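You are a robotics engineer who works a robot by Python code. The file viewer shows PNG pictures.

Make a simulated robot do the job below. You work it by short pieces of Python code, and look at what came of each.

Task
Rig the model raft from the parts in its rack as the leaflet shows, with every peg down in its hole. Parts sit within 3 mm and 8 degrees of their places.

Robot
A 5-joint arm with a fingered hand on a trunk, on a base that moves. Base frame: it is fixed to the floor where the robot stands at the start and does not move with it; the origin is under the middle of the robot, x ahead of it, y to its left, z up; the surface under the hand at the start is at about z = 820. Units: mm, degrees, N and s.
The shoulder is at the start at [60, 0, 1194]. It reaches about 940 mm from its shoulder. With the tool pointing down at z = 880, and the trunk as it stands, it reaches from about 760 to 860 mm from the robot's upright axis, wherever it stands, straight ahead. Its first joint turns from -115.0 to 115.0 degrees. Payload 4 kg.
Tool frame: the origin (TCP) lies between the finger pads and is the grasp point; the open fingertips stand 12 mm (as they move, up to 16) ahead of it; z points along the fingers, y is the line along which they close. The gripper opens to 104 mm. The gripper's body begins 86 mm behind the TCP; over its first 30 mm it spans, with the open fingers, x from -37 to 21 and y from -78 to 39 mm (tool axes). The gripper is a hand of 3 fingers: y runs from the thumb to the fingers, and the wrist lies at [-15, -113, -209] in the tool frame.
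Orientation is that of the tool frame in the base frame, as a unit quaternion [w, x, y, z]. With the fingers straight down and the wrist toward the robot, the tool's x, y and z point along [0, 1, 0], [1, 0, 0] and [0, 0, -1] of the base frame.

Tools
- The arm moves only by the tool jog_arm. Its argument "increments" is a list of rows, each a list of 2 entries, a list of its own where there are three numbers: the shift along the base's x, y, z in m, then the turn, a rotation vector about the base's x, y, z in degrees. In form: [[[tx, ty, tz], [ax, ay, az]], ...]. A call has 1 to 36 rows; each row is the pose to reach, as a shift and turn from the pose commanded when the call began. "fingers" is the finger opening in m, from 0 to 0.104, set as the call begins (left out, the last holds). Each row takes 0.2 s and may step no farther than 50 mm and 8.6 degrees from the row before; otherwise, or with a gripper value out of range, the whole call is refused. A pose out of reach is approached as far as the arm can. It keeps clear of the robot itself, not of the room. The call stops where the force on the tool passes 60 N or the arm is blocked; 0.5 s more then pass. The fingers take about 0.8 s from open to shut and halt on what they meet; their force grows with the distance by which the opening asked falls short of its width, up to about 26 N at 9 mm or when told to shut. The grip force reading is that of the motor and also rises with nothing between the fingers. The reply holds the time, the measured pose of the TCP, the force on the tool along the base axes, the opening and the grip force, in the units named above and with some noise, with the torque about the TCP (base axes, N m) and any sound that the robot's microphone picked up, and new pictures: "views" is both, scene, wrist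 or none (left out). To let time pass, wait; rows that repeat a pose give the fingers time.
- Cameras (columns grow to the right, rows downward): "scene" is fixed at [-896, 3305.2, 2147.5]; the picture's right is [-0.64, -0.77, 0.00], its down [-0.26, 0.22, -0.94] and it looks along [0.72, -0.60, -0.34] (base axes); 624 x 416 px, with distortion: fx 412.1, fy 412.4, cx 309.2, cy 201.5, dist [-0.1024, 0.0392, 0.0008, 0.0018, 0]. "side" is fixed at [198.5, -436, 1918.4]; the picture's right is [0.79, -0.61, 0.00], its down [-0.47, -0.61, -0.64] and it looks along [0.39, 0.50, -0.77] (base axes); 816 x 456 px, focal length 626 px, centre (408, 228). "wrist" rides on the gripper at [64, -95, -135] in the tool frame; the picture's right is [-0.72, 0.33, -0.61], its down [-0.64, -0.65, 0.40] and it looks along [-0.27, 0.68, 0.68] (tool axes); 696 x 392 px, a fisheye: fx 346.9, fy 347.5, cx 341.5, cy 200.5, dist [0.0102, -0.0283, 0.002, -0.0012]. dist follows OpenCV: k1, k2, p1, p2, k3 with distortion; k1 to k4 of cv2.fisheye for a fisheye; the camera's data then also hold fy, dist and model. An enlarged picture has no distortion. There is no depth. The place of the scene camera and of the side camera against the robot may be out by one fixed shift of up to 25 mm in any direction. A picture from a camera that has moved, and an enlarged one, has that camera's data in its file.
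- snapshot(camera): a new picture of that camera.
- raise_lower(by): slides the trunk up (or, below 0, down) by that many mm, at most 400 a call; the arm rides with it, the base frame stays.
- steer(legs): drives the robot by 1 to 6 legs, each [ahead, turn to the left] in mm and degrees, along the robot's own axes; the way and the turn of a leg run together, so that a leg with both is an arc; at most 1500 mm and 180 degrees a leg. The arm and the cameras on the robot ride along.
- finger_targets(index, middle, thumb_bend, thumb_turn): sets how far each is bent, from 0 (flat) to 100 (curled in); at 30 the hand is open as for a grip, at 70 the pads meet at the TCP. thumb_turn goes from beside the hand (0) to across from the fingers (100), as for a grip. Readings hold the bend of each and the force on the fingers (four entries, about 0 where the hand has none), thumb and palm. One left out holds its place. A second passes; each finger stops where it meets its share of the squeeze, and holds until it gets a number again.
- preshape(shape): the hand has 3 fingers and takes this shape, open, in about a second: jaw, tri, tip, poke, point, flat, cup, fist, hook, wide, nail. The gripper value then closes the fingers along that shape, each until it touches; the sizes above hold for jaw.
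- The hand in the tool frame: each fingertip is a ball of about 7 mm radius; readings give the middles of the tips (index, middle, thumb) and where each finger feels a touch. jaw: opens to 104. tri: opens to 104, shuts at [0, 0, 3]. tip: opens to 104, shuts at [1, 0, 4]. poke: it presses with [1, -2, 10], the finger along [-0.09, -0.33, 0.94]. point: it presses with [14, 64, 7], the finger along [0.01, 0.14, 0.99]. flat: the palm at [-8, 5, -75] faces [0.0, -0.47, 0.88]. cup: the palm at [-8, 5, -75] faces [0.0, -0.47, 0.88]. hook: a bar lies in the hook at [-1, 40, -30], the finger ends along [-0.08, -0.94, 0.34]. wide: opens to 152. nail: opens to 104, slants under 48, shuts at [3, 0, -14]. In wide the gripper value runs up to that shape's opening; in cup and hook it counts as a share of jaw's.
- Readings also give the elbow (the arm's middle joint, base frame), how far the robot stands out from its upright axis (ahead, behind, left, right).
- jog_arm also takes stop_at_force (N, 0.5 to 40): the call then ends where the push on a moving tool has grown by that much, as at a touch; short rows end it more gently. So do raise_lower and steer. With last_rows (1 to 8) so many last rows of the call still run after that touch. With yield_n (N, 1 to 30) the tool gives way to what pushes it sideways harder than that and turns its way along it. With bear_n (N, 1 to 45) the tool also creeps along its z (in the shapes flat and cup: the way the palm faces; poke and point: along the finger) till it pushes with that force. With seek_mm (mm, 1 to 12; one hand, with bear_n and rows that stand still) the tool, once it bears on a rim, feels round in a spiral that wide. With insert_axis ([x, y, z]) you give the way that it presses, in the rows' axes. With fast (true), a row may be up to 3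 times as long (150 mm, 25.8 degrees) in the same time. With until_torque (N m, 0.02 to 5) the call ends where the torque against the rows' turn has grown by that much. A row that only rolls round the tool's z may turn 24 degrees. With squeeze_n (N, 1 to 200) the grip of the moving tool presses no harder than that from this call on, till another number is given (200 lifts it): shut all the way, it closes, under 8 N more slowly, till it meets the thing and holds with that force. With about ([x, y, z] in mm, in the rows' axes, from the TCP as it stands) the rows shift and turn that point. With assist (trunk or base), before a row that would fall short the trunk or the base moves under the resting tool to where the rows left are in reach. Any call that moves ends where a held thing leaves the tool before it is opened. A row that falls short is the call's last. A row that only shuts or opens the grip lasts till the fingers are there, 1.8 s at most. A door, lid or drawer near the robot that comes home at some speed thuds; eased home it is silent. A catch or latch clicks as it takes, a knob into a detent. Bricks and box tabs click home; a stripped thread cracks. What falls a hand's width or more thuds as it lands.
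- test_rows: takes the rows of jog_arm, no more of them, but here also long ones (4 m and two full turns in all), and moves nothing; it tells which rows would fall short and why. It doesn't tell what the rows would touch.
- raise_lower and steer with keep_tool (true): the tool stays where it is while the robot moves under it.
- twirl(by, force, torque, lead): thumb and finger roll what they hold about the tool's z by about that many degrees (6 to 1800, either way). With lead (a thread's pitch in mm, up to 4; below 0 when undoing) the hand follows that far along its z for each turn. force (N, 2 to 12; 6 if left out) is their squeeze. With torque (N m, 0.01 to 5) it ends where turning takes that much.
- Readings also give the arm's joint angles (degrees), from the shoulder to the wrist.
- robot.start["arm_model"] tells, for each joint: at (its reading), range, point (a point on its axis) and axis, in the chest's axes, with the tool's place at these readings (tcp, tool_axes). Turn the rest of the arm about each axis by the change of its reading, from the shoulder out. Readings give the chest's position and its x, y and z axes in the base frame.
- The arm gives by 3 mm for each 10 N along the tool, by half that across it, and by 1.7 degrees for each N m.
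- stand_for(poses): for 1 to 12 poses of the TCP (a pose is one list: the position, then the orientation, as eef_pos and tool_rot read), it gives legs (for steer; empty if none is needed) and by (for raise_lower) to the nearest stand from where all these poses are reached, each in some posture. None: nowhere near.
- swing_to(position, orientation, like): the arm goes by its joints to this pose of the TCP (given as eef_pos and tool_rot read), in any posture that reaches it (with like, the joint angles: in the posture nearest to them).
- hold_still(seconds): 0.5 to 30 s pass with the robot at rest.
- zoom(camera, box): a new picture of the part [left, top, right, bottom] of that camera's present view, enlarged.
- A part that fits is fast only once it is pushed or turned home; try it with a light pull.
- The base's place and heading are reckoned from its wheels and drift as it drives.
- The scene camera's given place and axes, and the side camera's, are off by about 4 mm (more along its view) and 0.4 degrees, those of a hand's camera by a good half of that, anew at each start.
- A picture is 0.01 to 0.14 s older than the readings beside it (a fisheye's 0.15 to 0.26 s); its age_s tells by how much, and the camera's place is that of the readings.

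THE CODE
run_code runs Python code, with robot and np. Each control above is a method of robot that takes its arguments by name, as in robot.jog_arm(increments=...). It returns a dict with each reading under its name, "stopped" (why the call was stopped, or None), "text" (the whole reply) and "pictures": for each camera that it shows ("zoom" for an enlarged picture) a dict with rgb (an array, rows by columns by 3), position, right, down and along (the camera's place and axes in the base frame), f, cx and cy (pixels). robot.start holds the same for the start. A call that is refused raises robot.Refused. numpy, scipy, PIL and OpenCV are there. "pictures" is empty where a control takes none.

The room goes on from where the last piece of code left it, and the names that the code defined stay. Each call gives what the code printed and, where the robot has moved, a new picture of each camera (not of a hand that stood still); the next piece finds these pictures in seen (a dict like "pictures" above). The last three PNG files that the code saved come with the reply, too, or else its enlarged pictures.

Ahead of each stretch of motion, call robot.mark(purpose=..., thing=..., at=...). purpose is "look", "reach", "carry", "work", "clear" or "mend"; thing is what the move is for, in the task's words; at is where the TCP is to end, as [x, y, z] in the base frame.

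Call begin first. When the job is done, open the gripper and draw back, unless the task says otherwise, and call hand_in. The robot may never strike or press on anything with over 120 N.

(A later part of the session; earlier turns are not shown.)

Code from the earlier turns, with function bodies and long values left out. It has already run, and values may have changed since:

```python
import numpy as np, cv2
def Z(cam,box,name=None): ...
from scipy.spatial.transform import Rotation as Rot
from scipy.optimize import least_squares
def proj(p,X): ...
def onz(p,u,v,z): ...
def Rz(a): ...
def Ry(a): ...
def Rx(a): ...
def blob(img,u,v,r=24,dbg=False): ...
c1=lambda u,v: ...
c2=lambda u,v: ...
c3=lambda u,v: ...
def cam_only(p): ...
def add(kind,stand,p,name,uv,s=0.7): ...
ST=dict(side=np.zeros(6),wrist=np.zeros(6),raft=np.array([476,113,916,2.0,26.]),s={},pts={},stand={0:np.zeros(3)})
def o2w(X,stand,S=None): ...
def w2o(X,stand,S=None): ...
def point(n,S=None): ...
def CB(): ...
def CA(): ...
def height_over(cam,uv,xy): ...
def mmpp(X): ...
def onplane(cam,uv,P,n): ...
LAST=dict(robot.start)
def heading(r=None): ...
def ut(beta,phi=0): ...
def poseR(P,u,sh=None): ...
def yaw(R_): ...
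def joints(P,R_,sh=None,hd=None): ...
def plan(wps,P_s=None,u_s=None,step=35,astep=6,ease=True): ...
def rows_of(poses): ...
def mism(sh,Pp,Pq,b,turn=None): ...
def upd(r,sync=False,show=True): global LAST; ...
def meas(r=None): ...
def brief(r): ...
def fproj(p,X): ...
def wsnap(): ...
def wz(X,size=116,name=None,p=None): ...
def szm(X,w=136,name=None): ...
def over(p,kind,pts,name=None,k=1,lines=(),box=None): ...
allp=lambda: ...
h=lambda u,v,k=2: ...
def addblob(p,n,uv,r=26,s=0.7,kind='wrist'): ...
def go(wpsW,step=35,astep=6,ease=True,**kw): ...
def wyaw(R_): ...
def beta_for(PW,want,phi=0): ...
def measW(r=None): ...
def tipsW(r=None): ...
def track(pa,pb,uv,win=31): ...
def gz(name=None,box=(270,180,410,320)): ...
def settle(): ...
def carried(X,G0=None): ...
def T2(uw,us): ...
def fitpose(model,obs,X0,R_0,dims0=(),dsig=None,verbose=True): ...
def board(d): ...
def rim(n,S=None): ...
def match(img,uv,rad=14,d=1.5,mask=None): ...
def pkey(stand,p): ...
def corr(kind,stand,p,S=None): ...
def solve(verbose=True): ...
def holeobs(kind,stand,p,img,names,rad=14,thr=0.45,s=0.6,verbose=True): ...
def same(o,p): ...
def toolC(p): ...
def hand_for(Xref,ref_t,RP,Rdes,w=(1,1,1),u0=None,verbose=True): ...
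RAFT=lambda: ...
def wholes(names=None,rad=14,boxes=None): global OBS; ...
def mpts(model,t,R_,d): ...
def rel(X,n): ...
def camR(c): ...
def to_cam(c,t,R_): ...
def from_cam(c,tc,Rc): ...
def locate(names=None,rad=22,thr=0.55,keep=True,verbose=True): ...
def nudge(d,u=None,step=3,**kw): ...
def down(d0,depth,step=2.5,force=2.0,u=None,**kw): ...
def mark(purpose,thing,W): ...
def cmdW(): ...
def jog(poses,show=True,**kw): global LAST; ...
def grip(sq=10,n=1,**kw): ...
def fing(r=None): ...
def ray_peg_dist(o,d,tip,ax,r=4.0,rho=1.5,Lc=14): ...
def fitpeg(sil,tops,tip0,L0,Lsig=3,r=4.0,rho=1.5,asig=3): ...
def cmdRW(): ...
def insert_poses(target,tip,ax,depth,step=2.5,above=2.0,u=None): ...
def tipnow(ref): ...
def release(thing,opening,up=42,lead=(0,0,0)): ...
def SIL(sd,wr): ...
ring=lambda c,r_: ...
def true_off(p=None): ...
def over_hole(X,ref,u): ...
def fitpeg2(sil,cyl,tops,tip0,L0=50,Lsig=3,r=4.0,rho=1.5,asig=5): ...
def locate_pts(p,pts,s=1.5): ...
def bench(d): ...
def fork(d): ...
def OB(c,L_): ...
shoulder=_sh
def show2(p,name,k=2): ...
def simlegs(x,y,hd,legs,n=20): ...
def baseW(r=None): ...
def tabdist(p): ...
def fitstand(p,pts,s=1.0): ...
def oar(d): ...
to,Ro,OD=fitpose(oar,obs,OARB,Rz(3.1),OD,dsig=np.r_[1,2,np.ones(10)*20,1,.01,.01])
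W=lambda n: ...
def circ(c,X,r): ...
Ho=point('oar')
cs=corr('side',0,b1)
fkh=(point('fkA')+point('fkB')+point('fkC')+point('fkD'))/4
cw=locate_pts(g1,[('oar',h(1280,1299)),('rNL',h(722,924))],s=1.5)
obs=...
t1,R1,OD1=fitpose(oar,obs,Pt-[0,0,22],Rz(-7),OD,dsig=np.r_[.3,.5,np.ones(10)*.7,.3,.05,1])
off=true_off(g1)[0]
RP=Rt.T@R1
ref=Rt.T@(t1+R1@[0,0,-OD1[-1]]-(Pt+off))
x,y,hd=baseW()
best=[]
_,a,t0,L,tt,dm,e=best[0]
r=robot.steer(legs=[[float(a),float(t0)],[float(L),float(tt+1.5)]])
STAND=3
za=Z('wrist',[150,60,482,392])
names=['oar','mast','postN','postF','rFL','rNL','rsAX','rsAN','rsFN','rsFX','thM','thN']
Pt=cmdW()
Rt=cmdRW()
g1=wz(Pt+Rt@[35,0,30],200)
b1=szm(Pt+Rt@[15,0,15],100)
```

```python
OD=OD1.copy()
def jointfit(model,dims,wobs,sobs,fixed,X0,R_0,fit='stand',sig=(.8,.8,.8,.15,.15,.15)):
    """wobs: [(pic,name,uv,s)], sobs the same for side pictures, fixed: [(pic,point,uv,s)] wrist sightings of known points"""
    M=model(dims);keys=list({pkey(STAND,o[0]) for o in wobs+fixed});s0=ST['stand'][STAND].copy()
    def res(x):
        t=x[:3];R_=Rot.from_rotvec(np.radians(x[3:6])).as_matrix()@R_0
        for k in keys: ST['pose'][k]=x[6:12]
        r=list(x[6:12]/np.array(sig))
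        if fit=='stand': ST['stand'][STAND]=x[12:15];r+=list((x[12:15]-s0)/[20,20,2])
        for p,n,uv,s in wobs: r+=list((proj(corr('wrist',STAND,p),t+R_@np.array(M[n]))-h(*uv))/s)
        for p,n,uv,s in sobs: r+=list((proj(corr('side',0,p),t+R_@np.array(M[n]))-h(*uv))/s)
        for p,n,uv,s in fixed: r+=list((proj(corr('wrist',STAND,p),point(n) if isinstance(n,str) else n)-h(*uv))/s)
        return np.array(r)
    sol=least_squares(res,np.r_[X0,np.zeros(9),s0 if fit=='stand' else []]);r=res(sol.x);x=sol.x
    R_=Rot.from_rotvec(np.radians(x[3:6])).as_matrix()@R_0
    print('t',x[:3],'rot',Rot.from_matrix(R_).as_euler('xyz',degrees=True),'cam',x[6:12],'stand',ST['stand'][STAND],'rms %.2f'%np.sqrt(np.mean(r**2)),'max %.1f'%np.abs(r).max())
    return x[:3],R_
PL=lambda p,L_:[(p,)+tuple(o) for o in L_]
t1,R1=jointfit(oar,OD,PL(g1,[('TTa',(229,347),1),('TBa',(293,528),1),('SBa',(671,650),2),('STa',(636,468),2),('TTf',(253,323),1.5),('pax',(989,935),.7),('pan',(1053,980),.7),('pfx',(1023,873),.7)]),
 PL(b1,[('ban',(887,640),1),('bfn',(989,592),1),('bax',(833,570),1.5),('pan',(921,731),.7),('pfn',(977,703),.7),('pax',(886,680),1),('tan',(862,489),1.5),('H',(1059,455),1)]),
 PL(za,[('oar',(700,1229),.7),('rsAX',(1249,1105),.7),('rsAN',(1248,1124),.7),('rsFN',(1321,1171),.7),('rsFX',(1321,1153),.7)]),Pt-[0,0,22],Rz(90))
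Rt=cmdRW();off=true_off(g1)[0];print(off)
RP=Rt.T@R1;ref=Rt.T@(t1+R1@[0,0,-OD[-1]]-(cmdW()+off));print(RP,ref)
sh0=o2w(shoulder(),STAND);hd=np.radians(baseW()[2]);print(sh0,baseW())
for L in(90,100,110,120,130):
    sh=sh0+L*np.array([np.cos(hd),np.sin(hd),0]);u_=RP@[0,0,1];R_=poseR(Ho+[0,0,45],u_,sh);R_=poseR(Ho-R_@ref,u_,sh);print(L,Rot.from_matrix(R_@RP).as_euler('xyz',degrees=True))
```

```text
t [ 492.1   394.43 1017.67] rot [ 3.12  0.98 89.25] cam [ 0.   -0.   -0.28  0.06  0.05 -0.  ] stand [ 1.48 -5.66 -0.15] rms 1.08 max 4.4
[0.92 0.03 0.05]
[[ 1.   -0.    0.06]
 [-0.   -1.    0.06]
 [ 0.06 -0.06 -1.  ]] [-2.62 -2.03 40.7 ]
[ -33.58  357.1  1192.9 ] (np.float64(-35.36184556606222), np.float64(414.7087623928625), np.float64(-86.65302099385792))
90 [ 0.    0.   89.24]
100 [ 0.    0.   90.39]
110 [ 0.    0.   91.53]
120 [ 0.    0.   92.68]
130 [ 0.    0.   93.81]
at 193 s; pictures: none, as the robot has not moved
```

```python
r=robot.steer(legs=[[112,0]]);upd(r,True);print(r['robot x, y, heading'],baseW(),r['stopped'])
ST['stand'][4]=ST['stand'][3].copy();STAND=4
Rdes=Rz(90+RAFT()[1]) if False else Rz(90+ST['raft'][3])
OFF=np.array([0.5,0,-1.0])
Ph,uh=hand_for(Ho+[0,0,8],ref,RP,Rdes,w=(1,1,.6))
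r=go([(Ph-OFF+[0,0,30],uh),(Ph-OFF,uh)],step=25)
settle()
Pt=cmdW();Rt=cmdRW()
g1=wz(Ho+[0,0,8],80);b1=szm(Ho+[0,0,15],70);g1w=wz(Pt+Rt@[35,0,30],200)
show2(g1,'a.png');show2(b1,'b.png');show2(g1w,'c.png')
```

```text
t 194.6 stop None P [ 497.8  286.1 1039.8] dP [0. 0. 0.] dR [0. 0. 0.] yaw -0.8 F [-0.1, 0.3, -0.7] open 10.2 grip 8.9 ff [7.1, 0.0, 0.0, 0.0, 7.1, 0.0]
[-32.4, 308.2, -86.8] (np.float64(-30.357245767206425), np.float64(304.095002033433), np.float64(-86.95302099385792)) None
hand [469.13 314.75 957.06] u [ 0.06  0.06 -1.  ] left [0.05 0.01 0.11]
t 196.5 stop None P [465.7 320.4 958.7] dP [-0.85  0.21  0.64] dR [ 0.12  0.2  -0.12] yaw 1.6 F [0.3, -0.6, -1.0] open 10.5 grip 8.8 ff [7.1, 0.0, 0.1, 0.0, 7.1, 0.0]
at 197 s; pictures: scene, wrist, side, a.png, b.png, c.png
```

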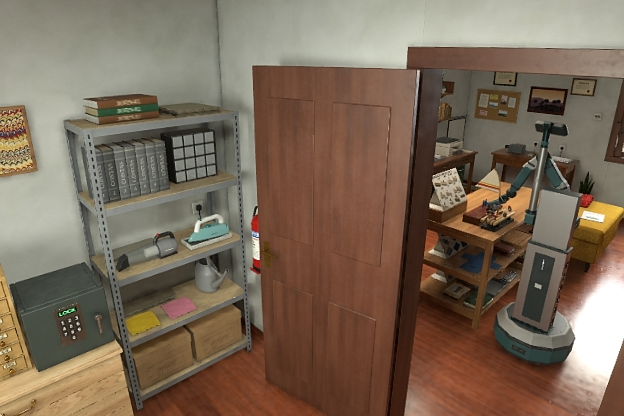

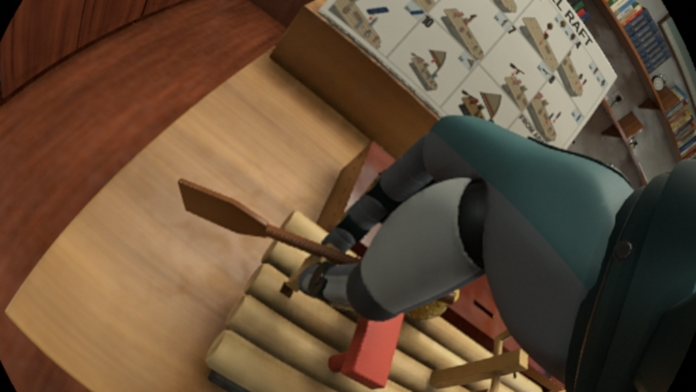

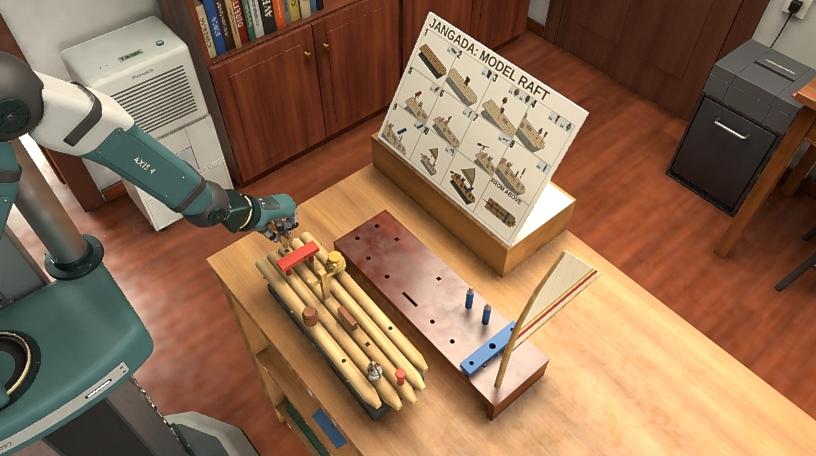

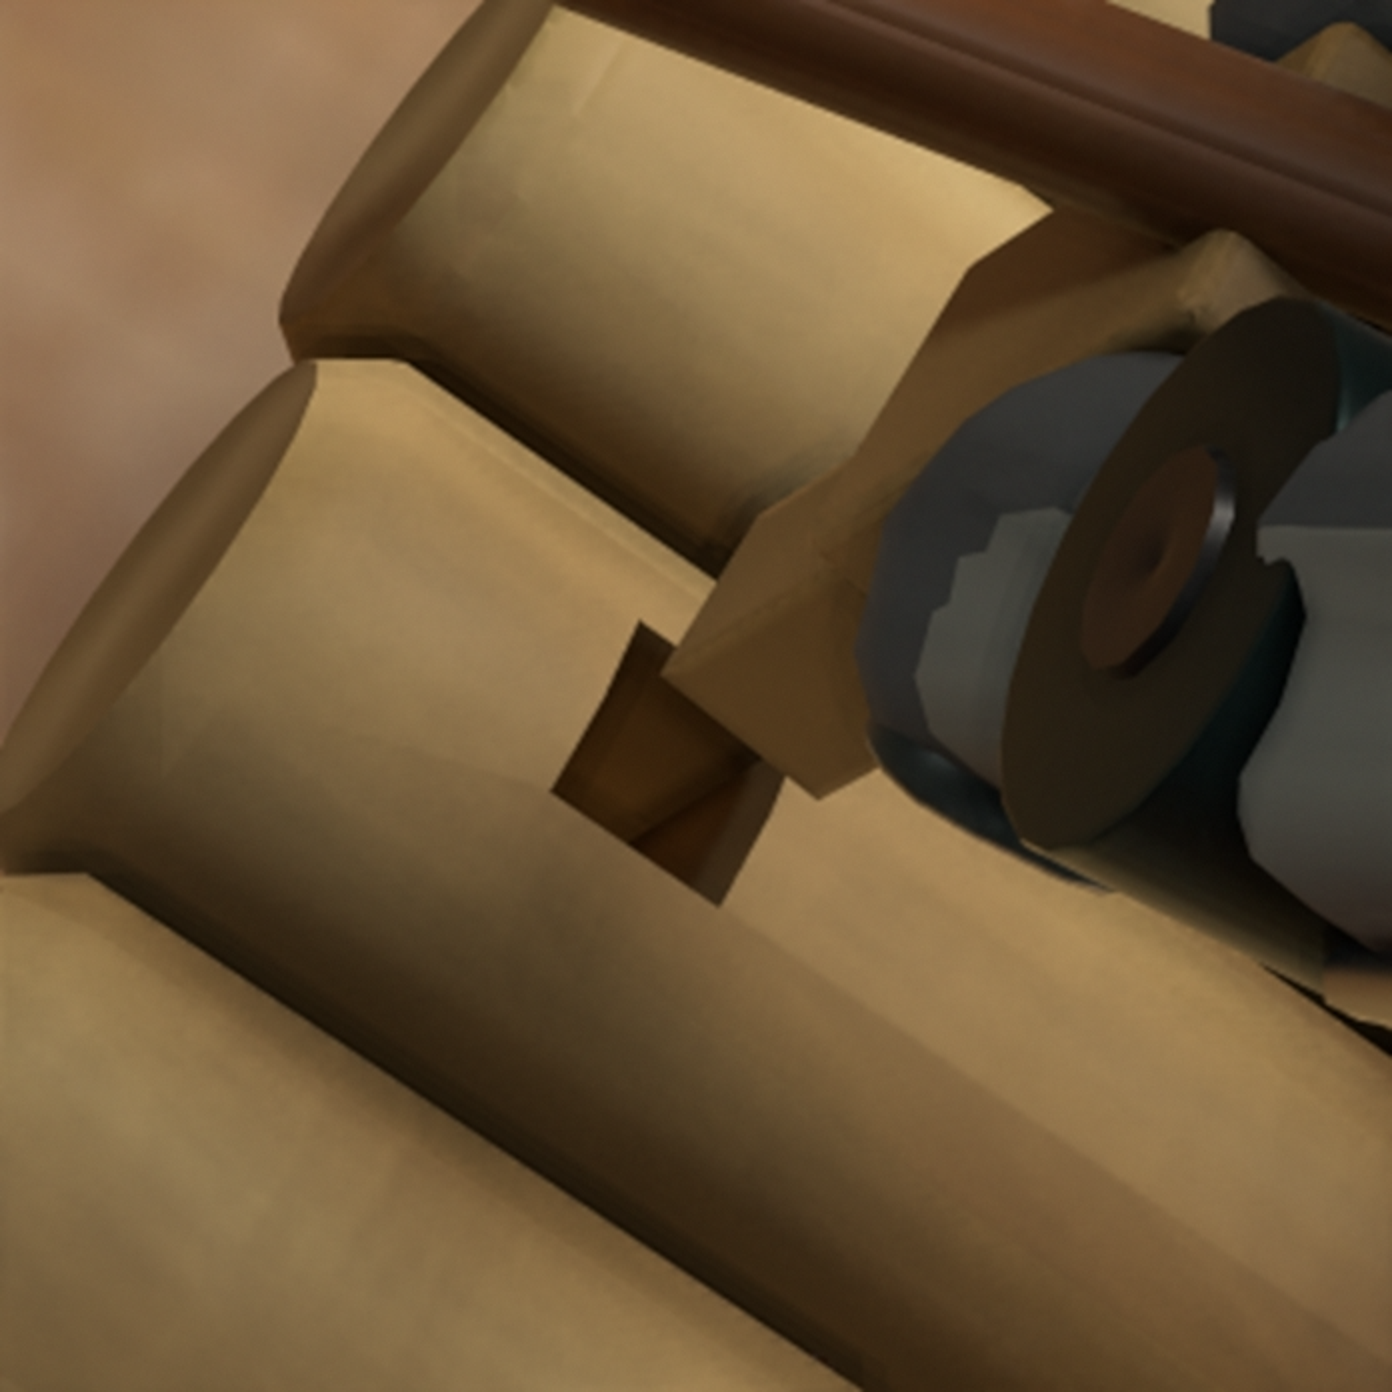

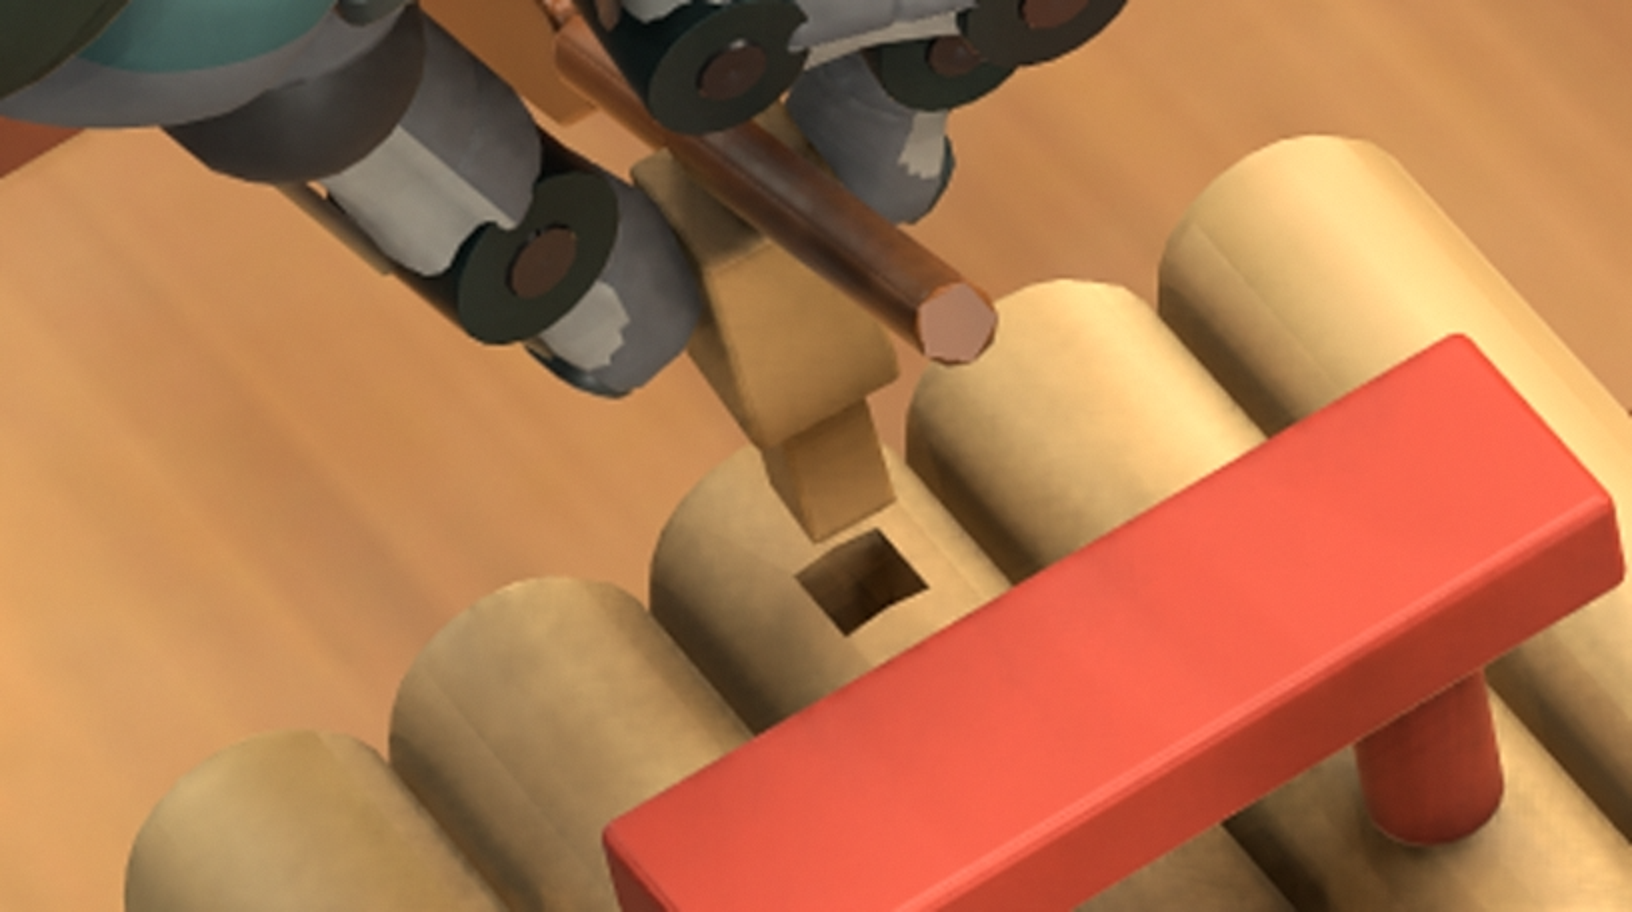

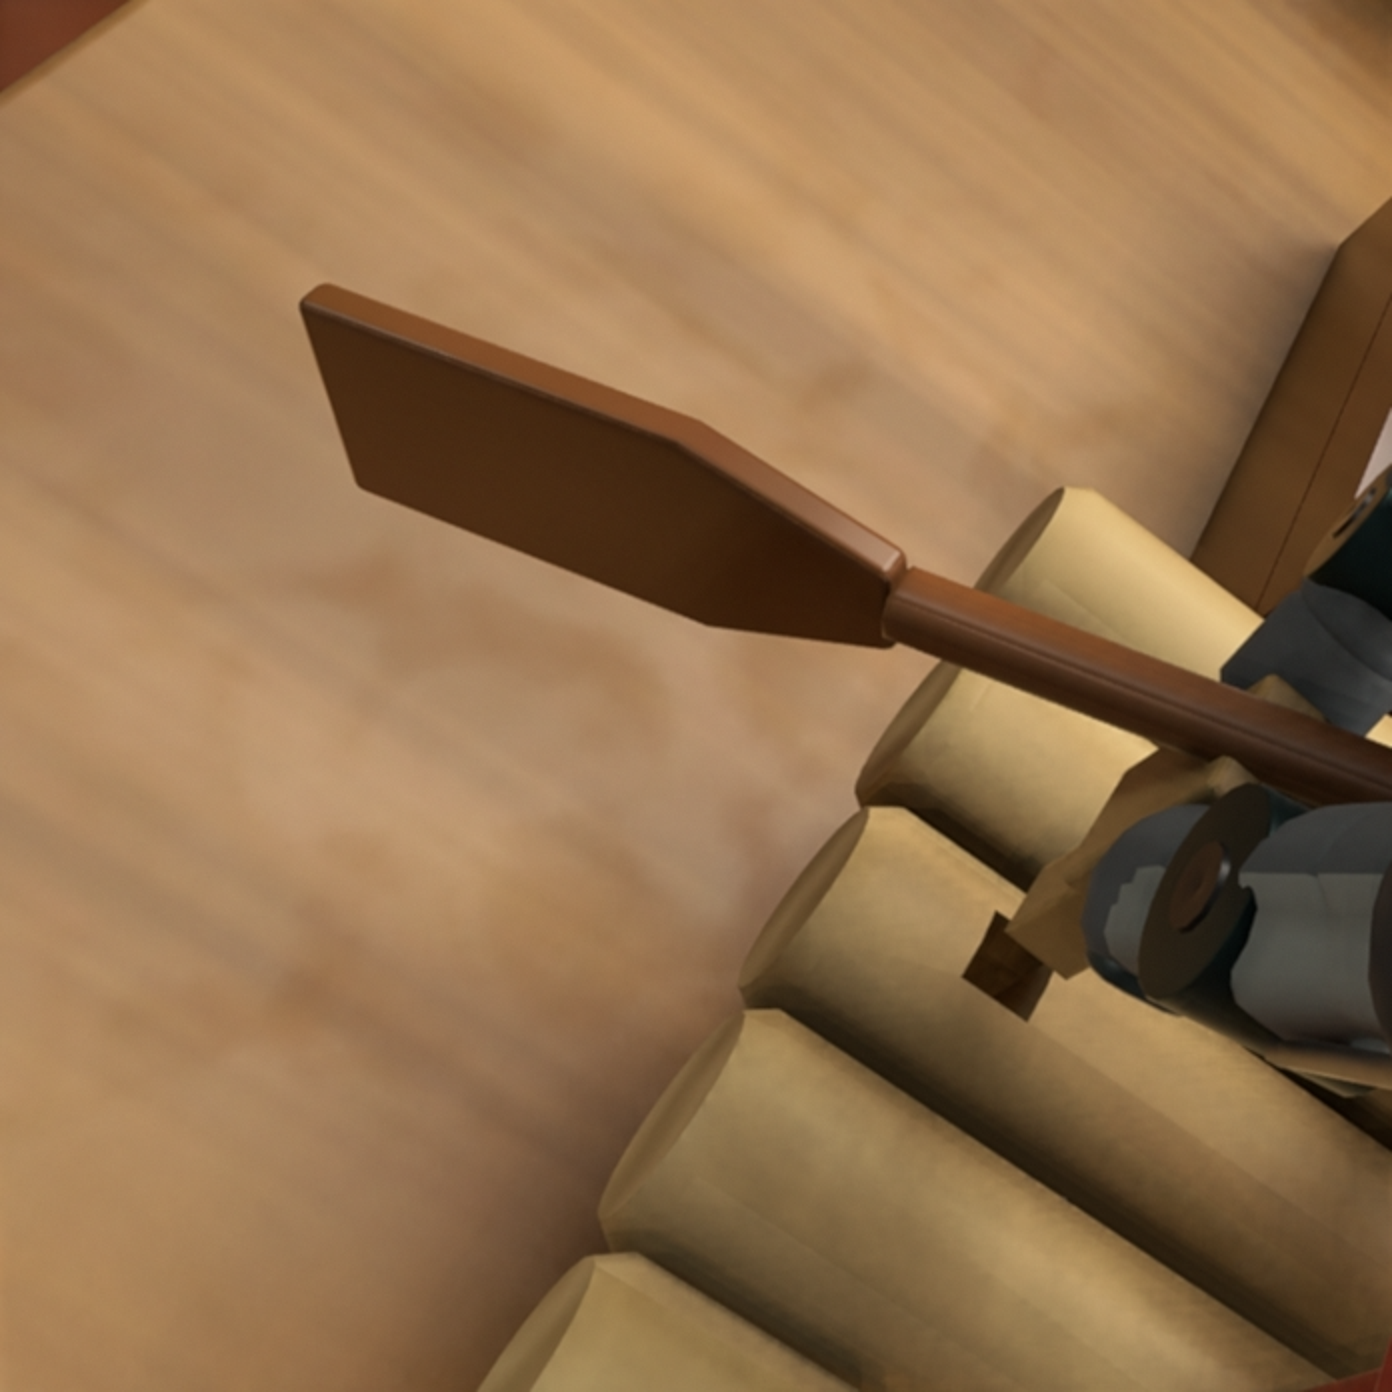

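```python
def hc(n,sx,sy,a=4.22): return point(n)+Rz(ST['raft'][3])@[sx*a,sy*a,-0.65]
cs=corr('side',0,b1)
e=[onz(cs,*h(*uv),Ho[2]-.65)-hc('oar',sx,sy) for uv,sx,sy in[((795,575),-1,1),((846,637),-1,-1),((930,587),1,-1),((878,528),1,1)]];print(np.round(e,2))
dH=np.mean(e,0);Hs=Ho+dH
t1,R1=jointfit(oar,OD,PL(g1w,[('TTa',(300,303),1),('TBa',(356,485),1),('SBa',(708,624),2),('STa',(678,443),2),('TTf',(326,283),1.5)])+PL(g1,[('pax',(662,675),.7),('pan',(820,800),.7),('pfx',(759,515),1)]),
 PL(b1,[('ban',(772,445),2),('bfn',(898,375),1.5),('pan',(818,543),.7),('pfn',(895,498),.7),('pax',(768,478),1.5),('tan',(712,272),2),('H',(957,323),1)]),
 PL(g1,[(hc('oar',1,1)+dH,(640,620),.7),(hc('oar',-1,1)+dH,(551,792),.7),(hc('oar',-1,-1)+dH,(719,906),.7)]),Pt-[0,0,22],Rz(90),sig=(.3,.3,.8,.15,.15,.15))
tip=t1+R1@[0,0,-OD[-1]];print('tip rel',tip-Hs)
print(LAST['fingertips'],LAST['touch'])
```

```text
[[ 0.2  -0.18  0.  ]
 [ 0.05 -0.19 -0.  ]
 [ 0.09 -0.12  0.  ]
 [ 0.04 -0.31  0.  ]]
t [468.63 315.77 937.25] rot [-2.22 -0.44 87.68] cam [-0.    0.    0.22 -0.07  0.07  0.  ] stand [ 1.35 -3.19 -0.08] rms 0.86 max 2.5
tip rel [-0.11  1.42 10.81]
[[1.1, 11.3, 3.3], [-8.4, -1.3, -58.3], [2.0, -12.4, 3.5]] [[1.2, 6.4, 2.0], None, [1.6, -7.2, 3.2]]
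at 197 s; pictures: none, as the robot has not moved
```

```python
Rt=cmdRW();off=true_off(g1)[0];print(off)
RP=Rt.T@R1;ref=Rt.T@(tip-cmdW());print(ref)
for w in[(1,2,1),(1,2,.7),(.8,2,1)]: Ph,uh=hand_for(Hs+[0,0,3],ref,RP,Rdes,w=w)
print(cmdW())
```

```text
[ 1.   -1.46  2.11]
[-3.69 -1.09 38.86]
hand [469.77 317.22 950.18] u [ 0.02  0.01 -1.  ] left [-1.85 -0.05 -1.26]
hand [469.8 316.9 950.2] u [ 0.03  0.01 -1.  ] left [-1.39 -0.04 -1.94]
hand [469.77 317.39 950.17] u [ 0.02  0.01 -1.  ] left [-2.09 -0.04 -0.91]
[468.23 317.12 958.06]
at 197 s; pictures: none, as the robot has not moved
```

```python
Ph,uh=hand_for(Hs+[0,0,3.5],ref,RP,Rdes,w=(1,2,1))
r=go([(Ph,uh)],step=2.5,astep=1.5,ease=False,stop_at_force=2.5)
settle();print(LAST['fingertips'],LAST['touch'])
Pt=cmdW();Rt=cmdRW()
g1=wz(Ho+[0,0,8],80);b1=szm(Ho+[0,0,15],70);g1w=wz(Pt+Rt@[35,0,30],200)
show2(g1,'a.png');show2(b1,'b.png');show2(g1w,'c.png')
```

```text
hand [469.77 317.22 950.68] u [ 0.02  0.01 -1.  ] left [-1.85 -0.05 -1.26]
t 198.4 stop None P [468.  319.7 950.7] dP [-0.1  -0.59  0.02] dR [ 0.08  0.19 -0.07] yaw 4.4 F [-0.5, -0.2, 0.8] open 12.2 grip 8.8 ff [7.3, 0.0, 0.0, 0.0, 7.2, 0.1]
[[1.1, 11.3, 3.3], [-8.4, -1.3, -58.3], [1.5, -11.8, 4.0]] [[0.7, 7.1, 2.8], None, [0.7, -6.4, 2.4]]
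at 199 s; pictures: scene, wrist, side, a.png, b.png, c.png
```

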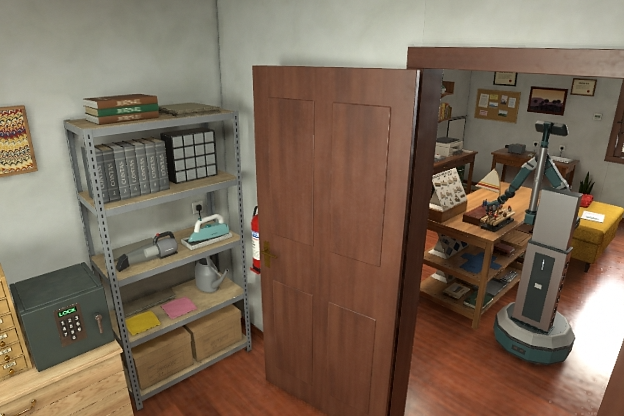

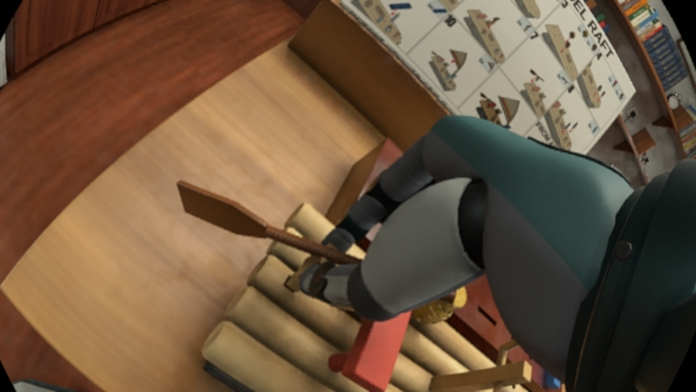

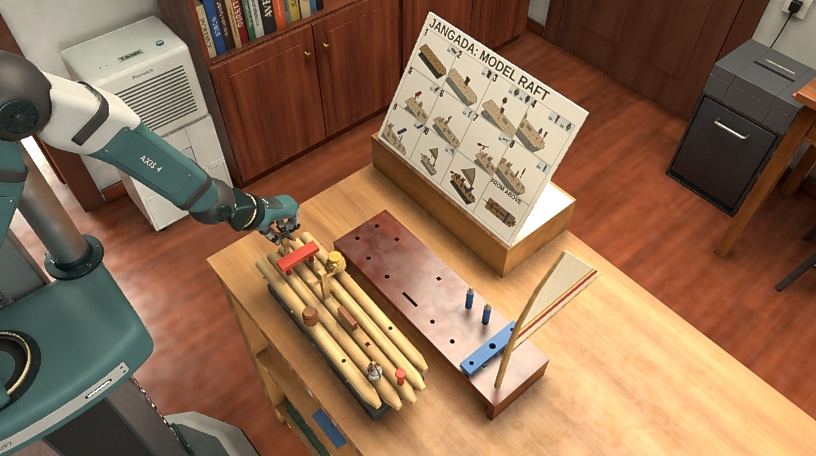

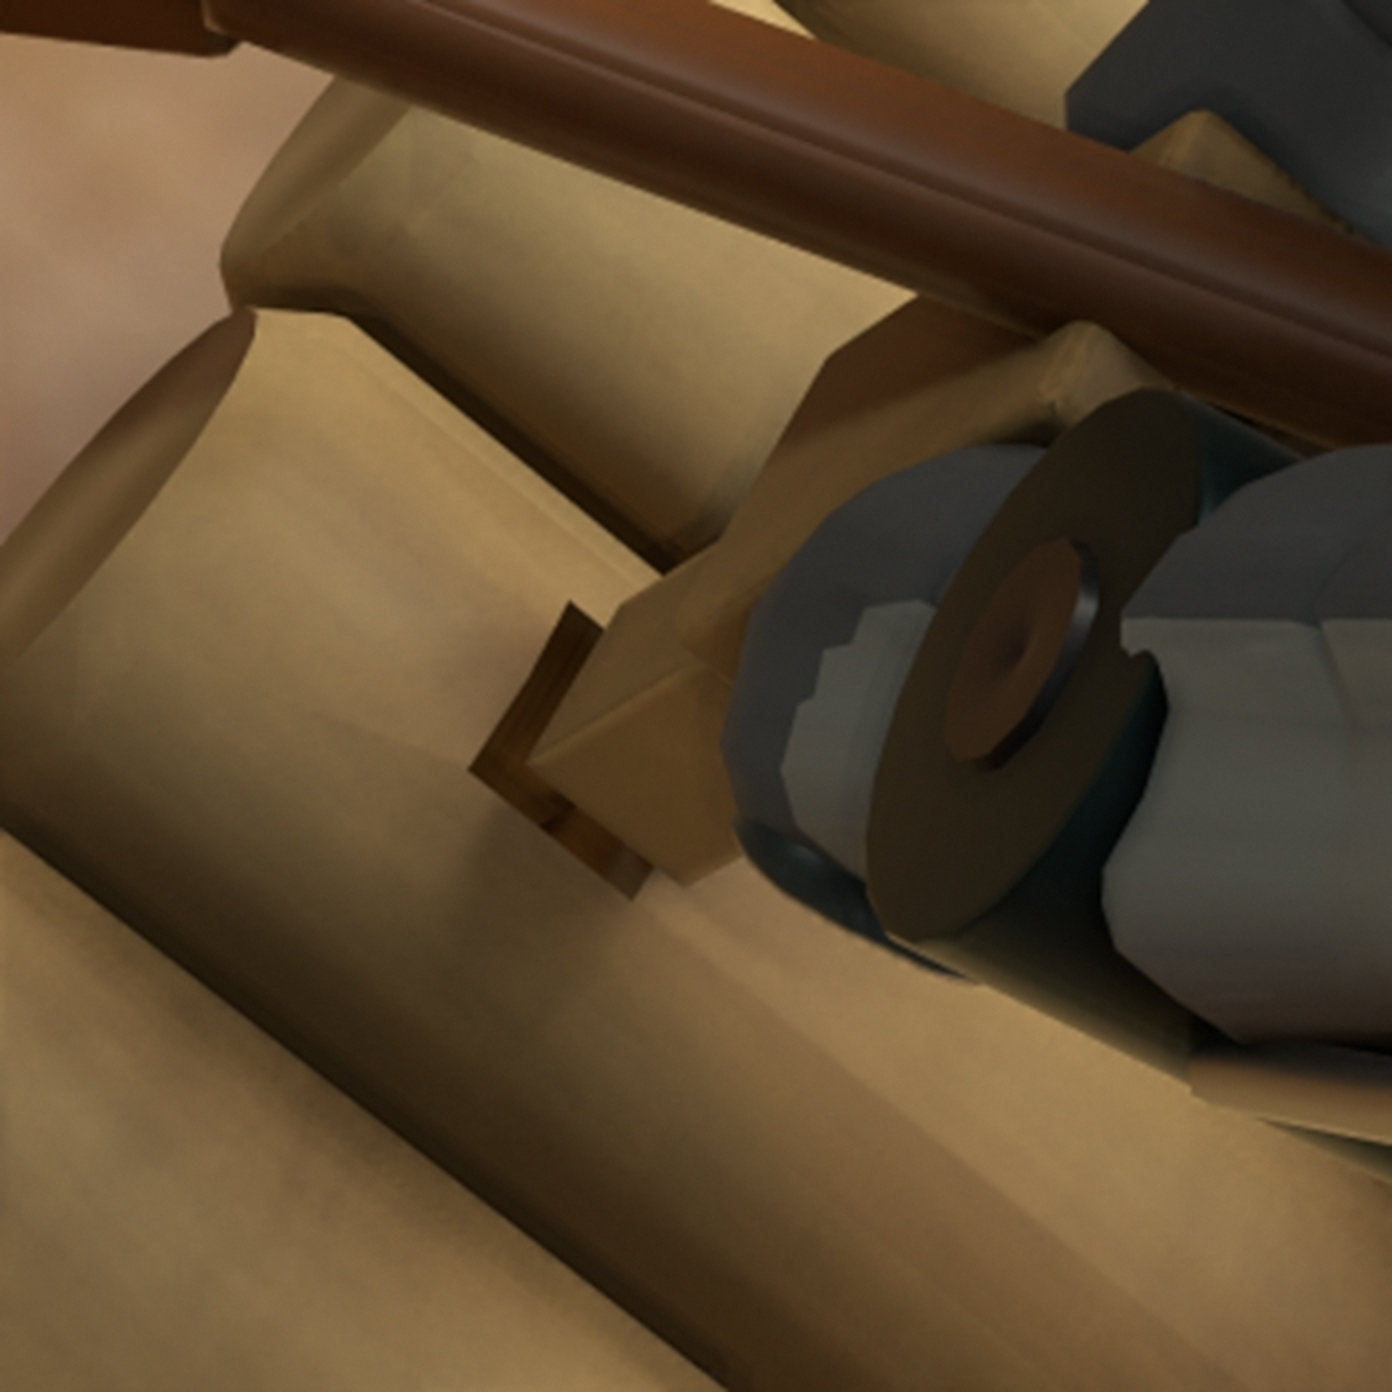

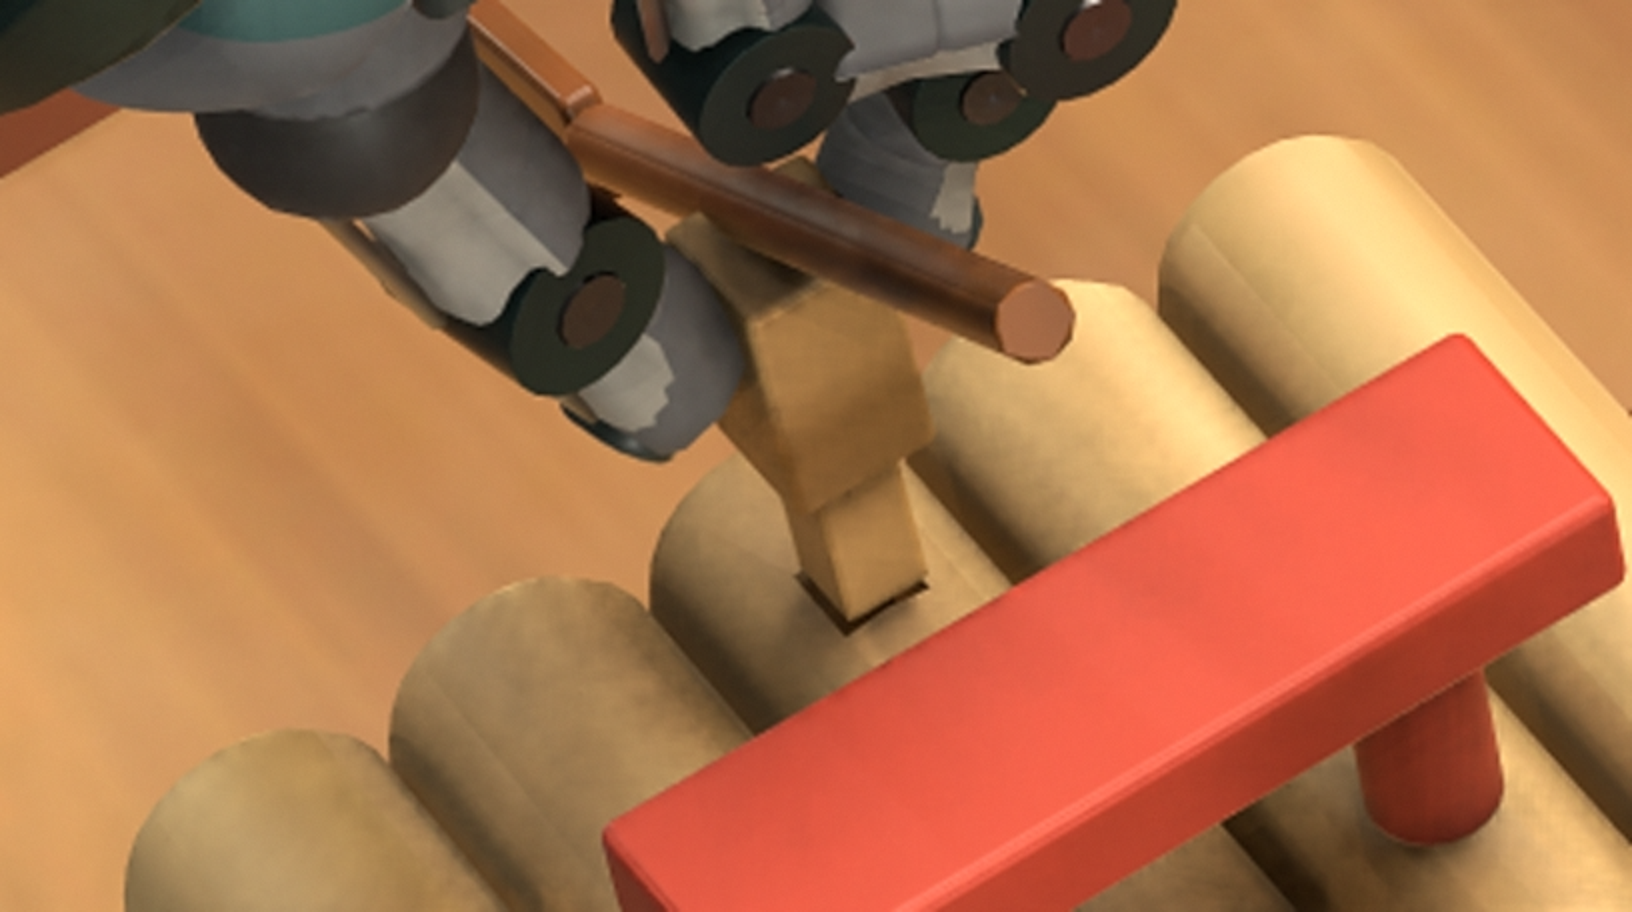

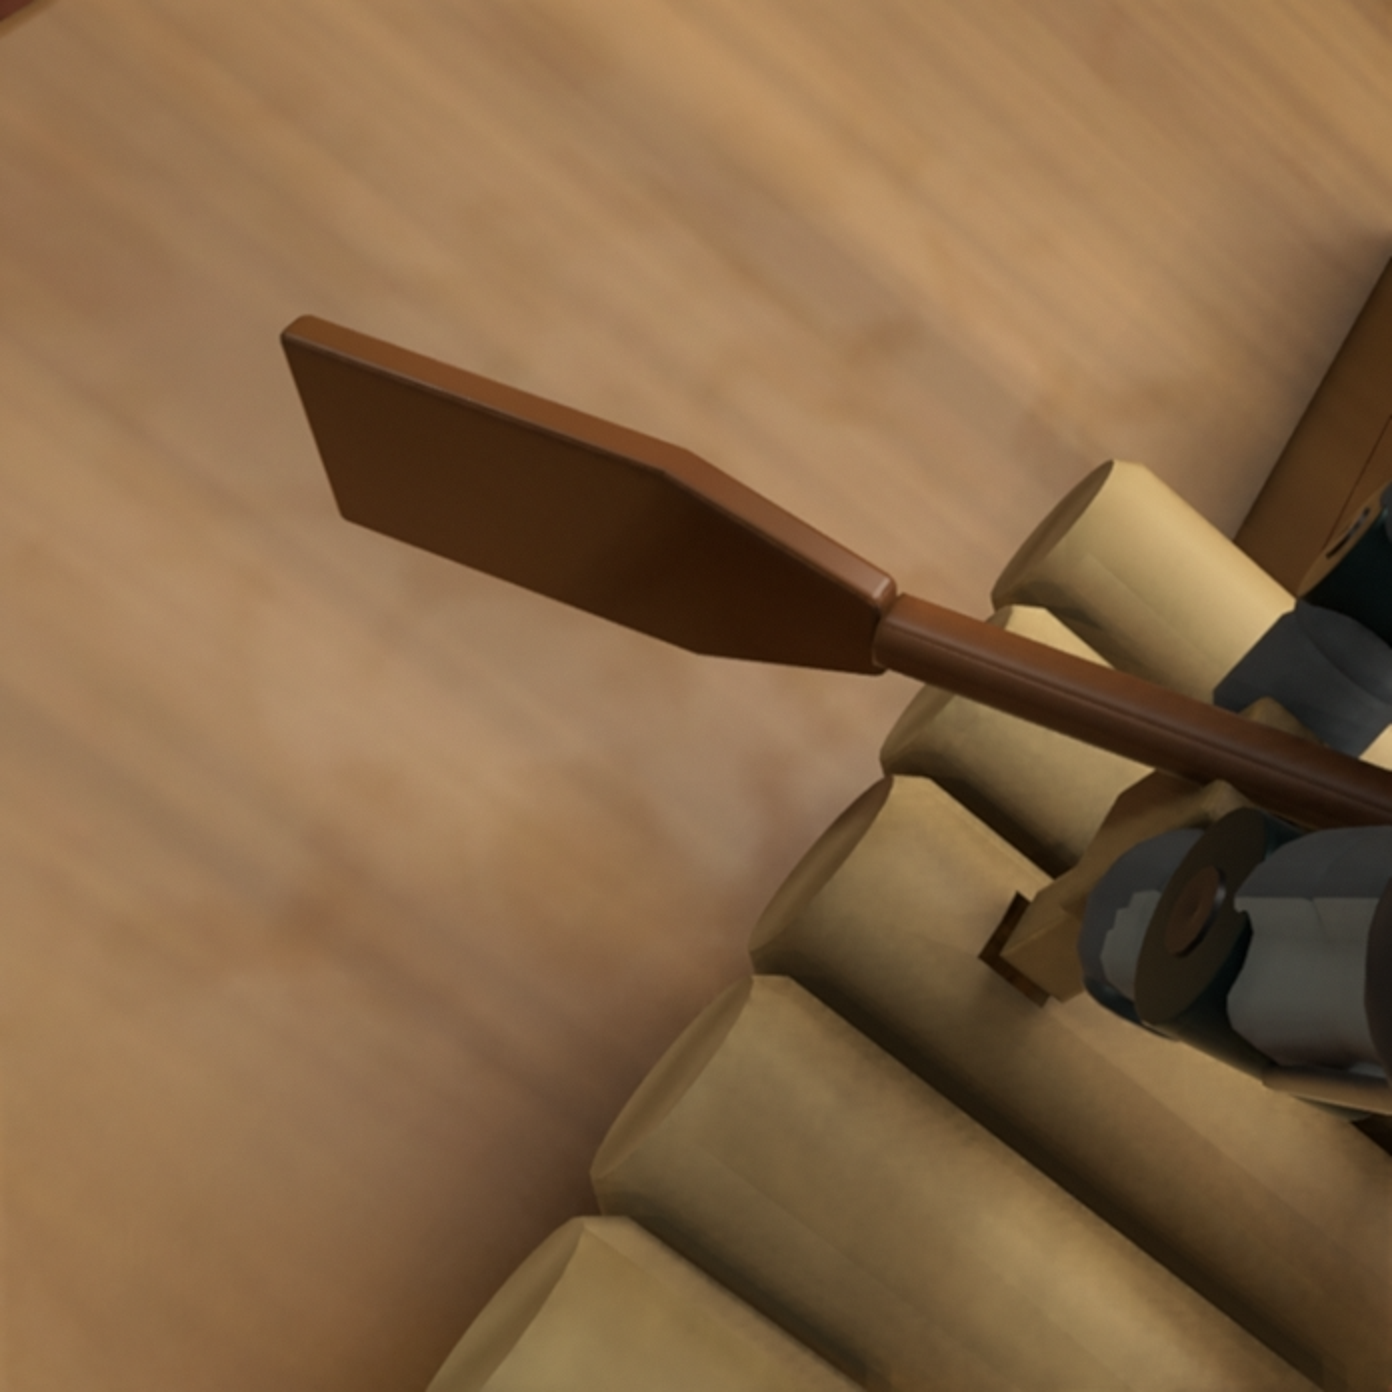

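```python
t1,R1=jointfit(oar,OD,PL(g1w,[('TTa',(280,336),1),('TBa',(343,517),1),('SBa',(698,653),2),('STa',(664,474),2),('TTf',(307,314),1.5)])+PL(g1,[('pax',(526,765),.6),('pan',(685,887),.6),('pfx',(619,605),.8)]),
 PL(b1,[('ban',(810,513),2),('bfn',(934,438),1.5),('pan',(850,622),.6),('pfn',(928,575),.6),('pax',(801,565),1.5),('tan',(752,326),2),('H',(1034,321),1)]),
 PL(g1,[(hc('oar',1,1)+dH,(569,600),.6),(hc('oar',-1,1)+dH,(468,769),.6),(hc('oar',-1,-1)+dH,(633,899),.6)]),Pt-[0,0,22],Rz(90),sig=(.3,.3,.8,.15,.15,.15))
tip=t1+R1@[0,0,-OD[-1]];print('tip rel',tip-Hs)
Mo=oar(OD)
for n in('pan','pax','pfx','pfn'): print(n,Rz(-ST['raft'][3])@(t1+R1@np.array(Mo[n])-Hs))
```

```text
t [469.62 314.28 928.34] rot [ 0.31  2.36 91.24] cam [ 0.   -0.   -0.66 -0.03  0.04  0.  ] stand [ 2.45 -3.55 -0.09] rms 0.65 max 1.7
tip rel [ 0.08 -0.94  1.9 ]
pan [-3.91 -4.84  2.09]
pax [-3.85  3.02  1.76]
pfx [4.02 2.96 1.72]
pfn [ 3.96 -4.9   2.04]
at 199 s; pictures: none, as the robot has not moved
```

```python
r=nudge(np.array([-0.08,0.95,-0.6]))
settle()
Pt=cmdW()
g1=wz(Ho+[0,0,5],58);b1=szm(Ho+[0,0,8],50)
show2(g1,'a.png');show2(b1,'b.png')
```

```text
t 199.4 stop None P [467.6 321.  951.2] dP [-0.41 -0.24  1.12] dR [-0.    0.11 -0.18] yaw 4.4 F [0.1, 0.7, 1.0] open 12.1 grip 8.8 ff [7.4, 0.0, 0.1, 0.0, 7.4, 0.0]
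at 200 s; pictures: scene, wrist, side, a.png, b.png
```

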